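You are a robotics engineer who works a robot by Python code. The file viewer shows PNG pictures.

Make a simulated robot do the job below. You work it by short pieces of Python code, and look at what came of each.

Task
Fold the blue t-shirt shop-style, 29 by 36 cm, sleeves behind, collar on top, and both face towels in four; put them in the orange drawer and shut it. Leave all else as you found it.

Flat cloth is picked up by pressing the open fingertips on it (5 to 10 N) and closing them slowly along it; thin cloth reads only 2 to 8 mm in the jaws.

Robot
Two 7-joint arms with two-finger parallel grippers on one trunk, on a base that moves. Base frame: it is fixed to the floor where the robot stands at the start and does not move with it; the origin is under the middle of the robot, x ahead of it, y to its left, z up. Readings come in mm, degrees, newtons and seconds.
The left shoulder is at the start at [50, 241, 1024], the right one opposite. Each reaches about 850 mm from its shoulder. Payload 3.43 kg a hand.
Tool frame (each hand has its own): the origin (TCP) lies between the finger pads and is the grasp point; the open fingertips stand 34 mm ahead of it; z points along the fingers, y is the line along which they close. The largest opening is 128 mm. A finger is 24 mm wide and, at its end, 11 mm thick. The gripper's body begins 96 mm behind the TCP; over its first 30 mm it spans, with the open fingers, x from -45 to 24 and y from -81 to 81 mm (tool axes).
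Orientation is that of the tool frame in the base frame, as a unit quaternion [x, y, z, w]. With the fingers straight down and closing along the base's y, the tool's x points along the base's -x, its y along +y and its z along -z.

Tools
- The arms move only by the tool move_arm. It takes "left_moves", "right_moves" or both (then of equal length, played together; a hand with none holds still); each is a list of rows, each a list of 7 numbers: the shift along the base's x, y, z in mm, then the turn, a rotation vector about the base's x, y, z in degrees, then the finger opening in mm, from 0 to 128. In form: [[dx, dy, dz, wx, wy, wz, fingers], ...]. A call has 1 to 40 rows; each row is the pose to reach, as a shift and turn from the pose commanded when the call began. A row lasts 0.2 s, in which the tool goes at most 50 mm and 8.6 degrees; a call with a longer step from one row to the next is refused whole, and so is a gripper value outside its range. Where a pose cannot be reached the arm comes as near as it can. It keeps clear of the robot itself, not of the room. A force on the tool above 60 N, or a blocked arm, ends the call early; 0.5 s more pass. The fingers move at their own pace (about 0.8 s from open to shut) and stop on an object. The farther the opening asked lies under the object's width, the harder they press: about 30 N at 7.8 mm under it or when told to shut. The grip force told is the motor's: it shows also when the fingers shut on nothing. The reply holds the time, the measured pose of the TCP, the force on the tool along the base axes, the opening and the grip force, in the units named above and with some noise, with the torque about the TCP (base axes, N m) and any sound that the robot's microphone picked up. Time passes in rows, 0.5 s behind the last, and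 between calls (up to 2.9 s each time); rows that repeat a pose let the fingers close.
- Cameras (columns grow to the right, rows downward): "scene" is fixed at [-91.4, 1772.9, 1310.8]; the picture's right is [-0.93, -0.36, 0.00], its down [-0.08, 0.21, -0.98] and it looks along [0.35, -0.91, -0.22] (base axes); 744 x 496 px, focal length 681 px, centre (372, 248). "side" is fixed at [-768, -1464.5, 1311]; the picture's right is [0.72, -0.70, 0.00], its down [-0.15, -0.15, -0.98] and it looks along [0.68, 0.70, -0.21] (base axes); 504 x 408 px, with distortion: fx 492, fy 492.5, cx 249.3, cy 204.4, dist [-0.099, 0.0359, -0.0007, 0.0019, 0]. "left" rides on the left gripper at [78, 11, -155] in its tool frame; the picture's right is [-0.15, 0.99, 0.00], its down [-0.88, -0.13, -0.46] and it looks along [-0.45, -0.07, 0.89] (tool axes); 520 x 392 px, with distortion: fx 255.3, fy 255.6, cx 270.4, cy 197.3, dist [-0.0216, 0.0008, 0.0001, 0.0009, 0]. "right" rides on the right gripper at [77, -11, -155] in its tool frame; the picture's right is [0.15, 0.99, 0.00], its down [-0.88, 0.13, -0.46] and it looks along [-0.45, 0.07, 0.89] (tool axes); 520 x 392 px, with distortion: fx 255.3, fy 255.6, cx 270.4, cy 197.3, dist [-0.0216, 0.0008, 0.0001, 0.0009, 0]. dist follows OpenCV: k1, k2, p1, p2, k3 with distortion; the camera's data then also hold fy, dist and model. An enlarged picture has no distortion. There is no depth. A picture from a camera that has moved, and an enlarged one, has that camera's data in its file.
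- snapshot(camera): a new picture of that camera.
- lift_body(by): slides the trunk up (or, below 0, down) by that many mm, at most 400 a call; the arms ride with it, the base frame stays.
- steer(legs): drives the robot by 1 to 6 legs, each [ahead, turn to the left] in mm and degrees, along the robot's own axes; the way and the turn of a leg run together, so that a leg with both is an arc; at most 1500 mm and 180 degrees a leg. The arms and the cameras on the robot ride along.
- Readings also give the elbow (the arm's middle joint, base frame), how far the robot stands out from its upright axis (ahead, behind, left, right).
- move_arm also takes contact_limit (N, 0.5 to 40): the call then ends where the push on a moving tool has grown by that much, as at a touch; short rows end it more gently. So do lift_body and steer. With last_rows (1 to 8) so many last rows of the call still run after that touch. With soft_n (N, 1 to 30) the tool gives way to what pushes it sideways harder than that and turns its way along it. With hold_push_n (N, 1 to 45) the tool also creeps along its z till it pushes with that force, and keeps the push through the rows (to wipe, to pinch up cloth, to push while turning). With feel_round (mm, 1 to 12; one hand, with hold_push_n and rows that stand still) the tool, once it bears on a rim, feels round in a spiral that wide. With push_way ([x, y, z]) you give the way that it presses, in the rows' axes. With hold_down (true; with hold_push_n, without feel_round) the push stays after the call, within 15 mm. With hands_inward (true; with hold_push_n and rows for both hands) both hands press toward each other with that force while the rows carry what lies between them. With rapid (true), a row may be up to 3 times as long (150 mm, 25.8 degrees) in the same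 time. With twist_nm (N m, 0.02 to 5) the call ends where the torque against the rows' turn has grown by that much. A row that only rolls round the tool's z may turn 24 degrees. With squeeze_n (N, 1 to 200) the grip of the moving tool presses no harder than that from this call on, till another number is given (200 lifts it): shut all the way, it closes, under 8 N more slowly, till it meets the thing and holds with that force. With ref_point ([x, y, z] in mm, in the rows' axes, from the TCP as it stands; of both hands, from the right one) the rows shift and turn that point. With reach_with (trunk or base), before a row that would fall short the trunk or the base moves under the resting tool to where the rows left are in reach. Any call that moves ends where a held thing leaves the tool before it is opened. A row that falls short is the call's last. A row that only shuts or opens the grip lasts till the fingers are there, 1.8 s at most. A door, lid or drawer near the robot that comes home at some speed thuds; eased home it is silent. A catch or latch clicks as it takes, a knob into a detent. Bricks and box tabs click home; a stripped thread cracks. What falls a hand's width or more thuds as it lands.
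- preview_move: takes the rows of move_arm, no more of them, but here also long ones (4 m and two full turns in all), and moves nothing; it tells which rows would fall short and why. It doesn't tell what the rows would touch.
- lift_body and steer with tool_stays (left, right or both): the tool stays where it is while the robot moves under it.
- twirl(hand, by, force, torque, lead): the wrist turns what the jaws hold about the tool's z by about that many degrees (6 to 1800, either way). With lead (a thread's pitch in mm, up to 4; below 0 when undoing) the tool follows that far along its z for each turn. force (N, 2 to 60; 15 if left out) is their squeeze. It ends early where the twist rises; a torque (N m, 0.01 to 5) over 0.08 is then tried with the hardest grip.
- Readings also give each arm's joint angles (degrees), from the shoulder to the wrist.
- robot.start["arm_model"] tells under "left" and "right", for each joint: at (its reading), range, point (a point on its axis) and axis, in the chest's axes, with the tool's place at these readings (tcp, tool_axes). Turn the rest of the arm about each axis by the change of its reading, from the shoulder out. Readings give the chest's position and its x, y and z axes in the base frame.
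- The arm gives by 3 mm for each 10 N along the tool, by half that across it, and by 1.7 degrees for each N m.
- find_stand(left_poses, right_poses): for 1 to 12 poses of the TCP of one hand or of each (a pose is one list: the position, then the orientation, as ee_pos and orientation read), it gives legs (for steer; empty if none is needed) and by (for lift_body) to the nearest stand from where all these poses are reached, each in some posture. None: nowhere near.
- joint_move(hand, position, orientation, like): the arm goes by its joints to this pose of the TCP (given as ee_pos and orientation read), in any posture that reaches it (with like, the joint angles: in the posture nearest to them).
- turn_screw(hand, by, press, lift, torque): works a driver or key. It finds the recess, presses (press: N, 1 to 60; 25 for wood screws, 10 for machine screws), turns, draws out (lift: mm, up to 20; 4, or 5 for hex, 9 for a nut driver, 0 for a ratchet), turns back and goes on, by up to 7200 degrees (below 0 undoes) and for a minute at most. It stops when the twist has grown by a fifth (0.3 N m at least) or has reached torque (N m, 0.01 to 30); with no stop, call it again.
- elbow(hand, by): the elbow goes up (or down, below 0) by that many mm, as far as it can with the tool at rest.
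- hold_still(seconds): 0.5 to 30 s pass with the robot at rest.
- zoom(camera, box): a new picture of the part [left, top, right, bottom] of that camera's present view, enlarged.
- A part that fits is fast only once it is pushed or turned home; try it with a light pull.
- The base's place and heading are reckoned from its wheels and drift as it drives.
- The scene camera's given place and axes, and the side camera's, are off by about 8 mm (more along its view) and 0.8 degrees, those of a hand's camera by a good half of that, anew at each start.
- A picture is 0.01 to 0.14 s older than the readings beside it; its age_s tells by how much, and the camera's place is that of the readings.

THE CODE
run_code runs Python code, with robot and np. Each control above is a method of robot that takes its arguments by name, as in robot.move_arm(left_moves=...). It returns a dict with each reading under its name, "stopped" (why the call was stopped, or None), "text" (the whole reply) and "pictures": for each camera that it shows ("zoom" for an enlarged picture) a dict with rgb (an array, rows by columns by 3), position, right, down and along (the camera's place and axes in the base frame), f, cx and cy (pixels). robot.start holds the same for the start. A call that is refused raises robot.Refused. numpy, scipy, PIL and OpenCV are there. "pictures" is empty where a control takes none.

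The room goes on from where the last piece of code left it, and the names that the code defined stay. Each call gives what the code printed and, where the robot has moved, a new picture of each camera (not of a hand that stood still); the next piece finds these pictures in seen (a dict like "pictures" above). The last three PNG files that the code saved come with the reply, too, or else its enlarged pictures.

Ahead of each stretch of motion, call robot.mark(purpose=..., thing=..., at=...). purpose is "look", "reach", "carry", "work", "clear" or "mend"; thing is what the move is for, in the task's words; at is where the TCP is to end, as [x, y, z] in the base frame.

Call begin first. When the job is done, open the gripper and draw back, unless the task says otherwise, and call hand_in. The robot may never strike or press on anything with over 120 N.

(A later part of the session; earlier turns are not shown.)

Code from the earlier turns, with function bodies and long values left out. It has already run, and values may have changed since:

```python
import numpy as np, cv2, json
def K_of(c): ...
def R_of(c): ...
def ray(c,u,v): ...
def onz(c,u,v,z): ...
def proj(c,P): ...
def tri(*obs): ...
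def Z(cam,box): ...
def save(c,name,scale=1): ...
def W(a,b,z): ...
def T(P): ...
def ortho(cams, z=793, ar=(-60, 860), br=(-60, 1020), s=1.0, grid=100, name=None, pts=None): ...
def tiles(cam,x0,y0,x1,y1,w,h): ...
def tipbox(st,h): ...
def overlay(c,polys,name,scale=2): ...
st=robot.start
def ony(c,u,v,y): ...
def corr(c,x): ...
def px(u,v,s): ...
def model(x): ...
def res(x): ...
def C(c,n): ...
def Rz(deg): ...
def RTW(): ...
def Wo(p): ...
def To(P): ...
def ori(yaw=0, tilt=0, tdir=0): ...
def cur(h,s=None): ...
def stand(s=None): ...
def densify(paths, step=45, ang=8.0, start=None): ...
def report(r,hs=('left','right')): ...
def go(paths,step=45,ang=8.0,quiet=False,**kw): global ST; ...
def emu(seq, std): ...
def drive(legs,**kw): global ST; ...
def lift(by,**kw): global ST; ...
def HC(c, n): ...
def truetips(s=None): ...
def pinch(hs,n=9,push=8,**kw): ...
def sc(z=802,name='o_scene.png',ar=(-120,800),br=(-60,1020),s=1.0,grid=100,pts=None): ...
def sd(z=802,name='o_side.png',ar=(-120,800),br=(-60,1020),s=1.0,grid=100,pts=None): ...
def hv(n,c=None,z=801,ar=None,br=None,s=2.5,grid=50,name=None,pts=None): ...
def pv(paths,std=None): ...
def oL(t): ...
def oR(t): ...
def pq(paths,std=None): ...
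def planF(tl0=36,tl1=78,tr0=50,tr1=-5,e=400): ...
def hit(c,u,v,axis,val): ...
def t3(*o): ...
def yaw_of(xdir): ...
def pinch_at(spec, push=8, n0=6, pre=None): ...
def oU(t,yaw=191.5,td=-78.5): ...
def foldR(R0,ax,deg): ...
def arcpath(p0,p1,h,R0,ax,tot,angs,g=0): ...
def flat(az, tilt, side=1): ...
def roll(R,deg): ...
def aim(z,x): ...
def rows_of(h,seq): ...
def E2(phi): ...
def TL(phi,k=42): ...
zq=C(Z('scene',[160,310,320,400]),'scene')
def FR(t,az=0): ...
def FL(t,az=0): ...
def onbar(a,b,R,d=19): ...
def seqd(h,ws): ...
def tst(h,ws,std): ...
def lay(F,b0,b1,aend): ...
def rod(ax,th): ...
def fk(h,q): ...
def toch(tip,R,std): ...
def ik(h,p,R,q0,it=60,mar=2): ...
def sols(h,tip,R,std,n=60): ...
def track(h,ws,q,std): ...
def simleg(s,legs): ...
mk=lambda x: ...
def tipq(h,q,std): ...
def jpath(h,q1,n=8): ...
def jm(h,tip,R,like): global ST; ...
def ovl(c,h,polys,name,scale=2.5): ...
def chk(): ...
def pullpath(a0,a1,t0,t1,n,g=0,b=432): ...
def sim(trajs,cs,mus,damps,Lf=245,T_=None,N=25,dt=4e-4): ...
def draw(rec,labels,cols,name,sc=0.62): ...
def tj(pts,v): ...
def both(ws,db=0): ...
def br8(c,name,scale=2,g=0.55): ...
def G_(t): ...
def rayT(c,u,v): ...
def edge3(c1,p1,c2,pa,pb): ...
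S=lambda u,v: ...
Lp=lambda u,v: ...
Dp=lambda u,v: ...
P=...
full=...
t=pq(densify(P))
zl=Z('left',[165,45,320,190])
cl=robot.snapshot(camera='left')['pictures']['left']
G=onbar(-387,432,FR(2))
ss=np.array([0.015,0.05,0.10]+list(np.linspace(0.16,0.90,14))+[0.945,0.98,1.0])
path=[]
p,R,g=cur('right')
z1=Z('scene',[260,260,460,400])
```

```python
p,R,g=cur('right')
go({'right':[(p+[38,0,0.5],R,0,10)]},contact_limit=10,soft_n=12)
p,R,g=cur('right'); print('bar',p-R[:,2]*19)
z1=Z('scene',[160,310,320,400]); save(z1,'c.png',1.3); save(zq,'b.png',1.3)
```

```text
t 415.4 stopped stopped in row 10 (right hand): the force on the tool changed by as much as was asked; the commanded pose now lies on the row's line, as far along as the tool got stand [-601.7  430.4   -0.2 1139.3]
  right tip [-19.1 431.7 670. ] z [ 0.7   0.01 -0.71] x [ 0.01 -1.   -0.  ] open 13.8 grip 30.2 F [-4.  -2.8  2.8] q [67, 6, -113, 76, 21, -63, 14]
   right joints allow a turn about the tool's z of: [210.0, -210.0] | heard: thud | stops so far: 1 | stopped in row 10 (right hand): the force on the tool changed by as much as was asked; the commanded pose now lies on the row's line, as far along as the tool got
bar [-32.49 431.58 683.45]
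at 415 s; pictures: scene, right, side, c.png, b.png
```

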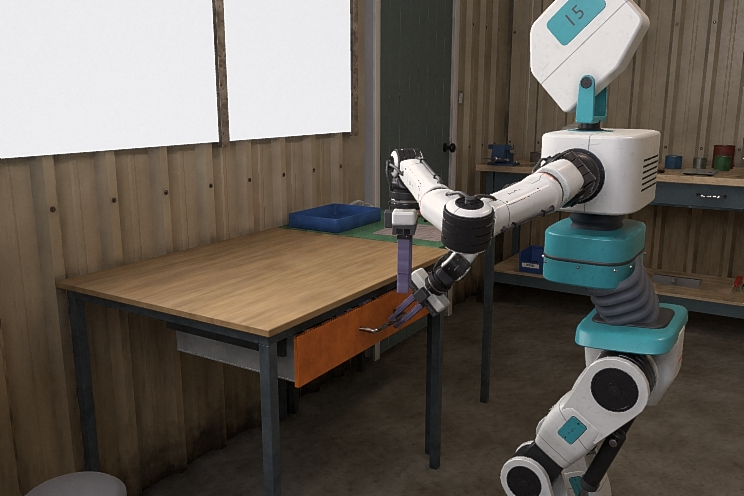

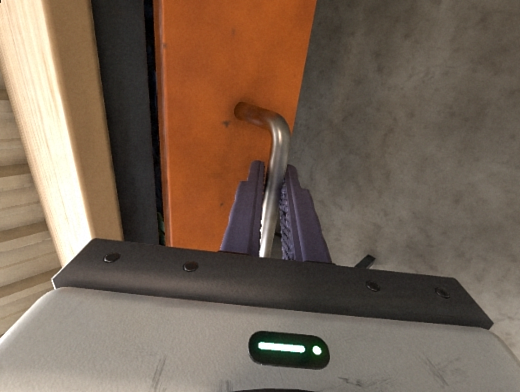

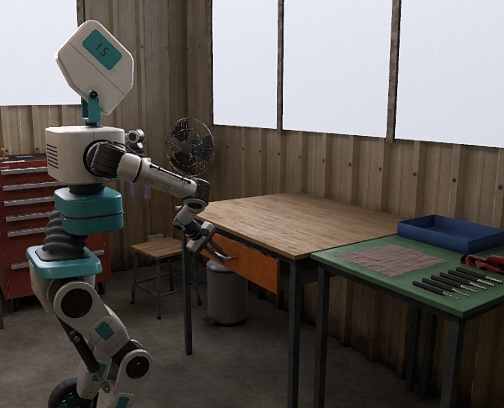

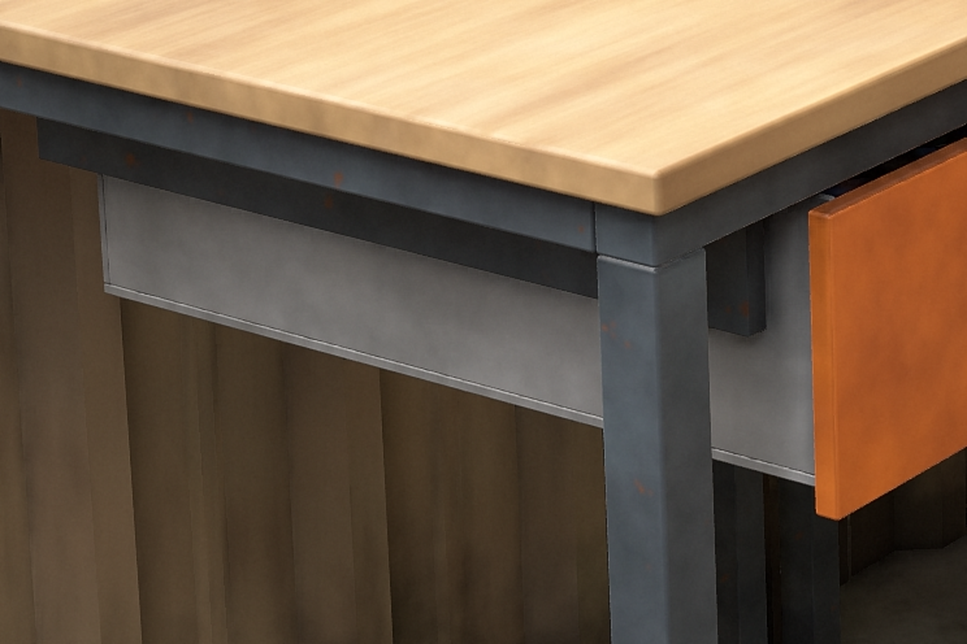

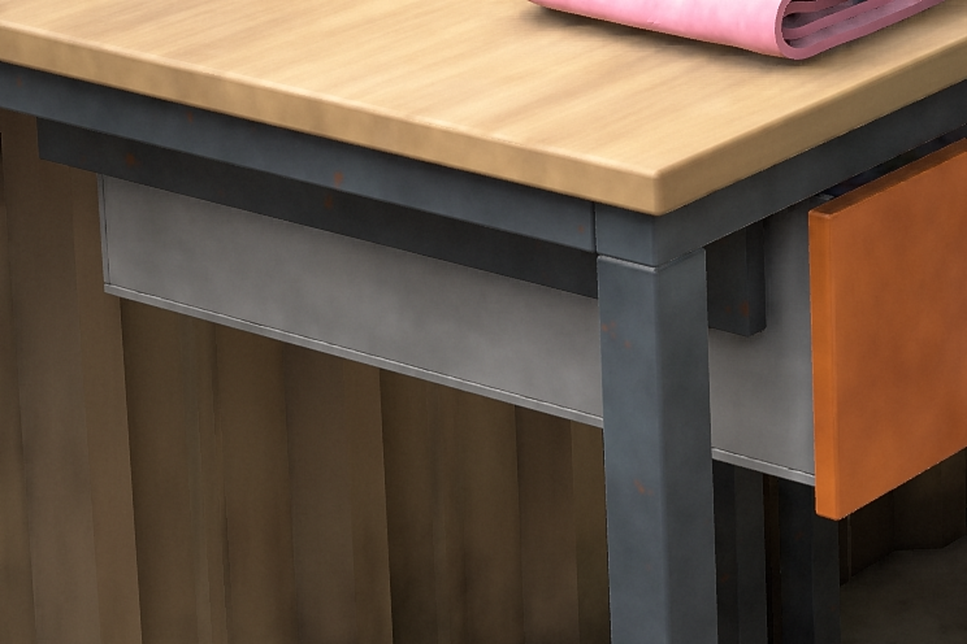

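```python
p,R,g=cur('right')
P={'right':[(p,R,36,3),(p-R[:,2]*55,R,38,2),((-200,340,790),FR(32),70)]}
t=pq(densify(P)); print(t)
if t=='OK':
    robot.mark(purpose='clear',thing='orange drawer',at=Wo([-218,340,819]).tolist())
    go(P)
s1=robot.snapshot(camera='scene')['pictures']['scene']['rgb']; s2=robot.snapshot(camera='side')['pictures']['side']['rgb']
save(np.concatenate([st['pictures']['scene']['rgb'],s1],1),'a.png',1.05); save(np.concatenate([st['pictures']['side']['rgb'],s2],1),'b.png',1.5)
z1=Z('scene',[160,310,320,400]); save(z1,'c.png',1.3)
```

```text
OK
t 418.4 stopped None stand [-602.   430.4   -0.2 1138.6]
  right tip [-200.   339.6  789. ] z [ 0.53  0.   -0.85] x [-0. -1. -0.] open 69.6 grip 0.0 F [-0.7 -0.2  0.1] q [80, 30, -109, 132, 37, -88, 19]
   right joints allow a turn about the tool's z of: [230.0, -230.0] | stops so far: 1
at 418 s; pictures: scene, right, side, a.png, b.png, c.png
```

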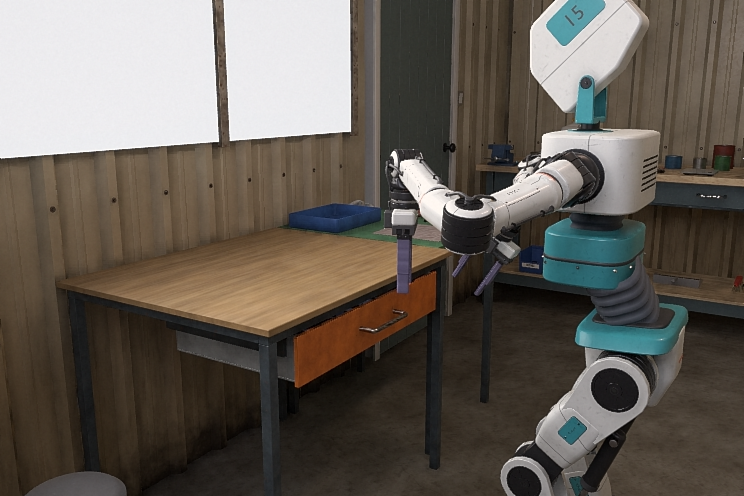

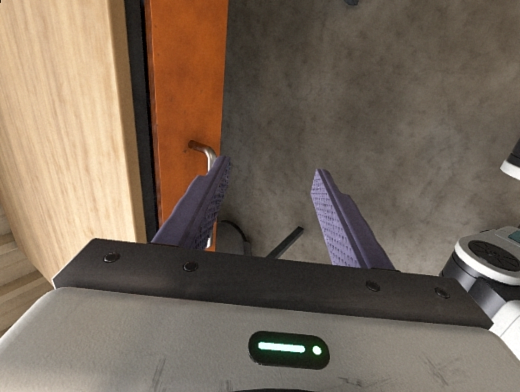

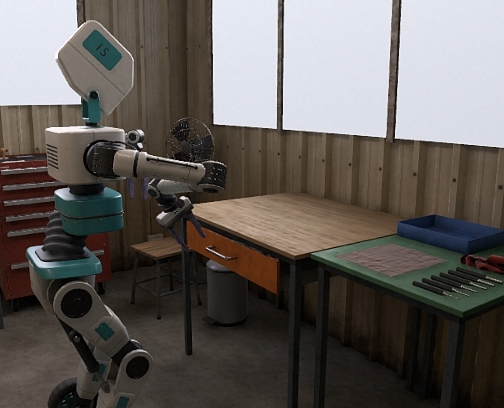

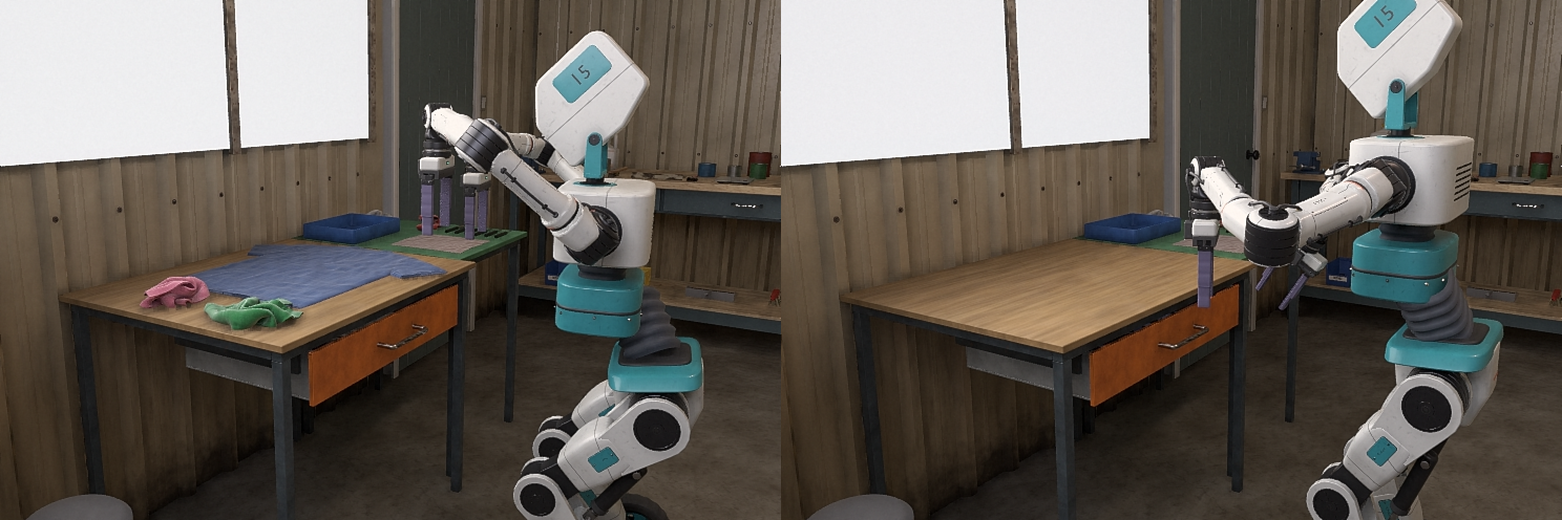

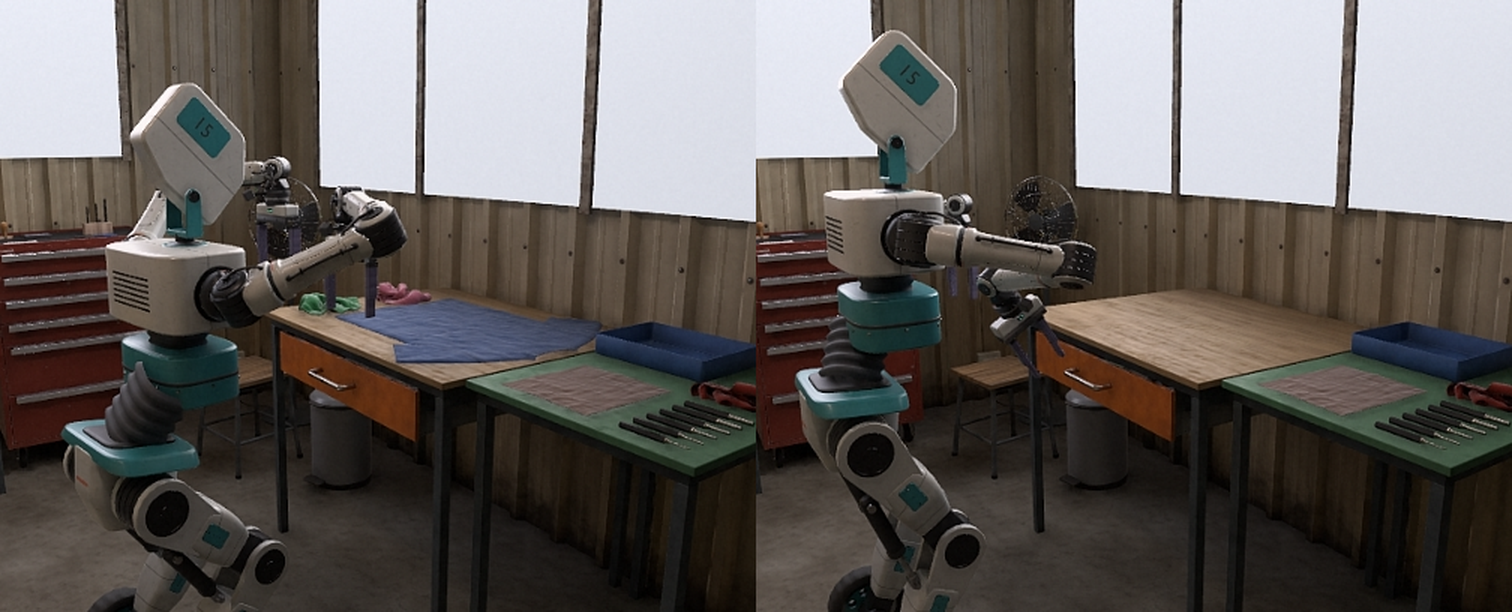

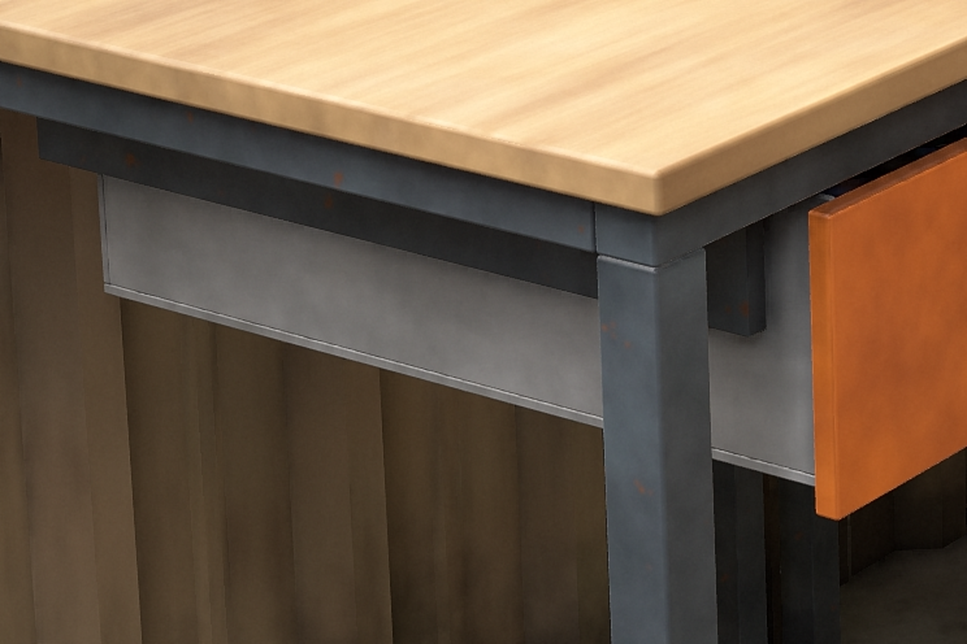

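Request:
hand_in()

```text
Handed in.
```

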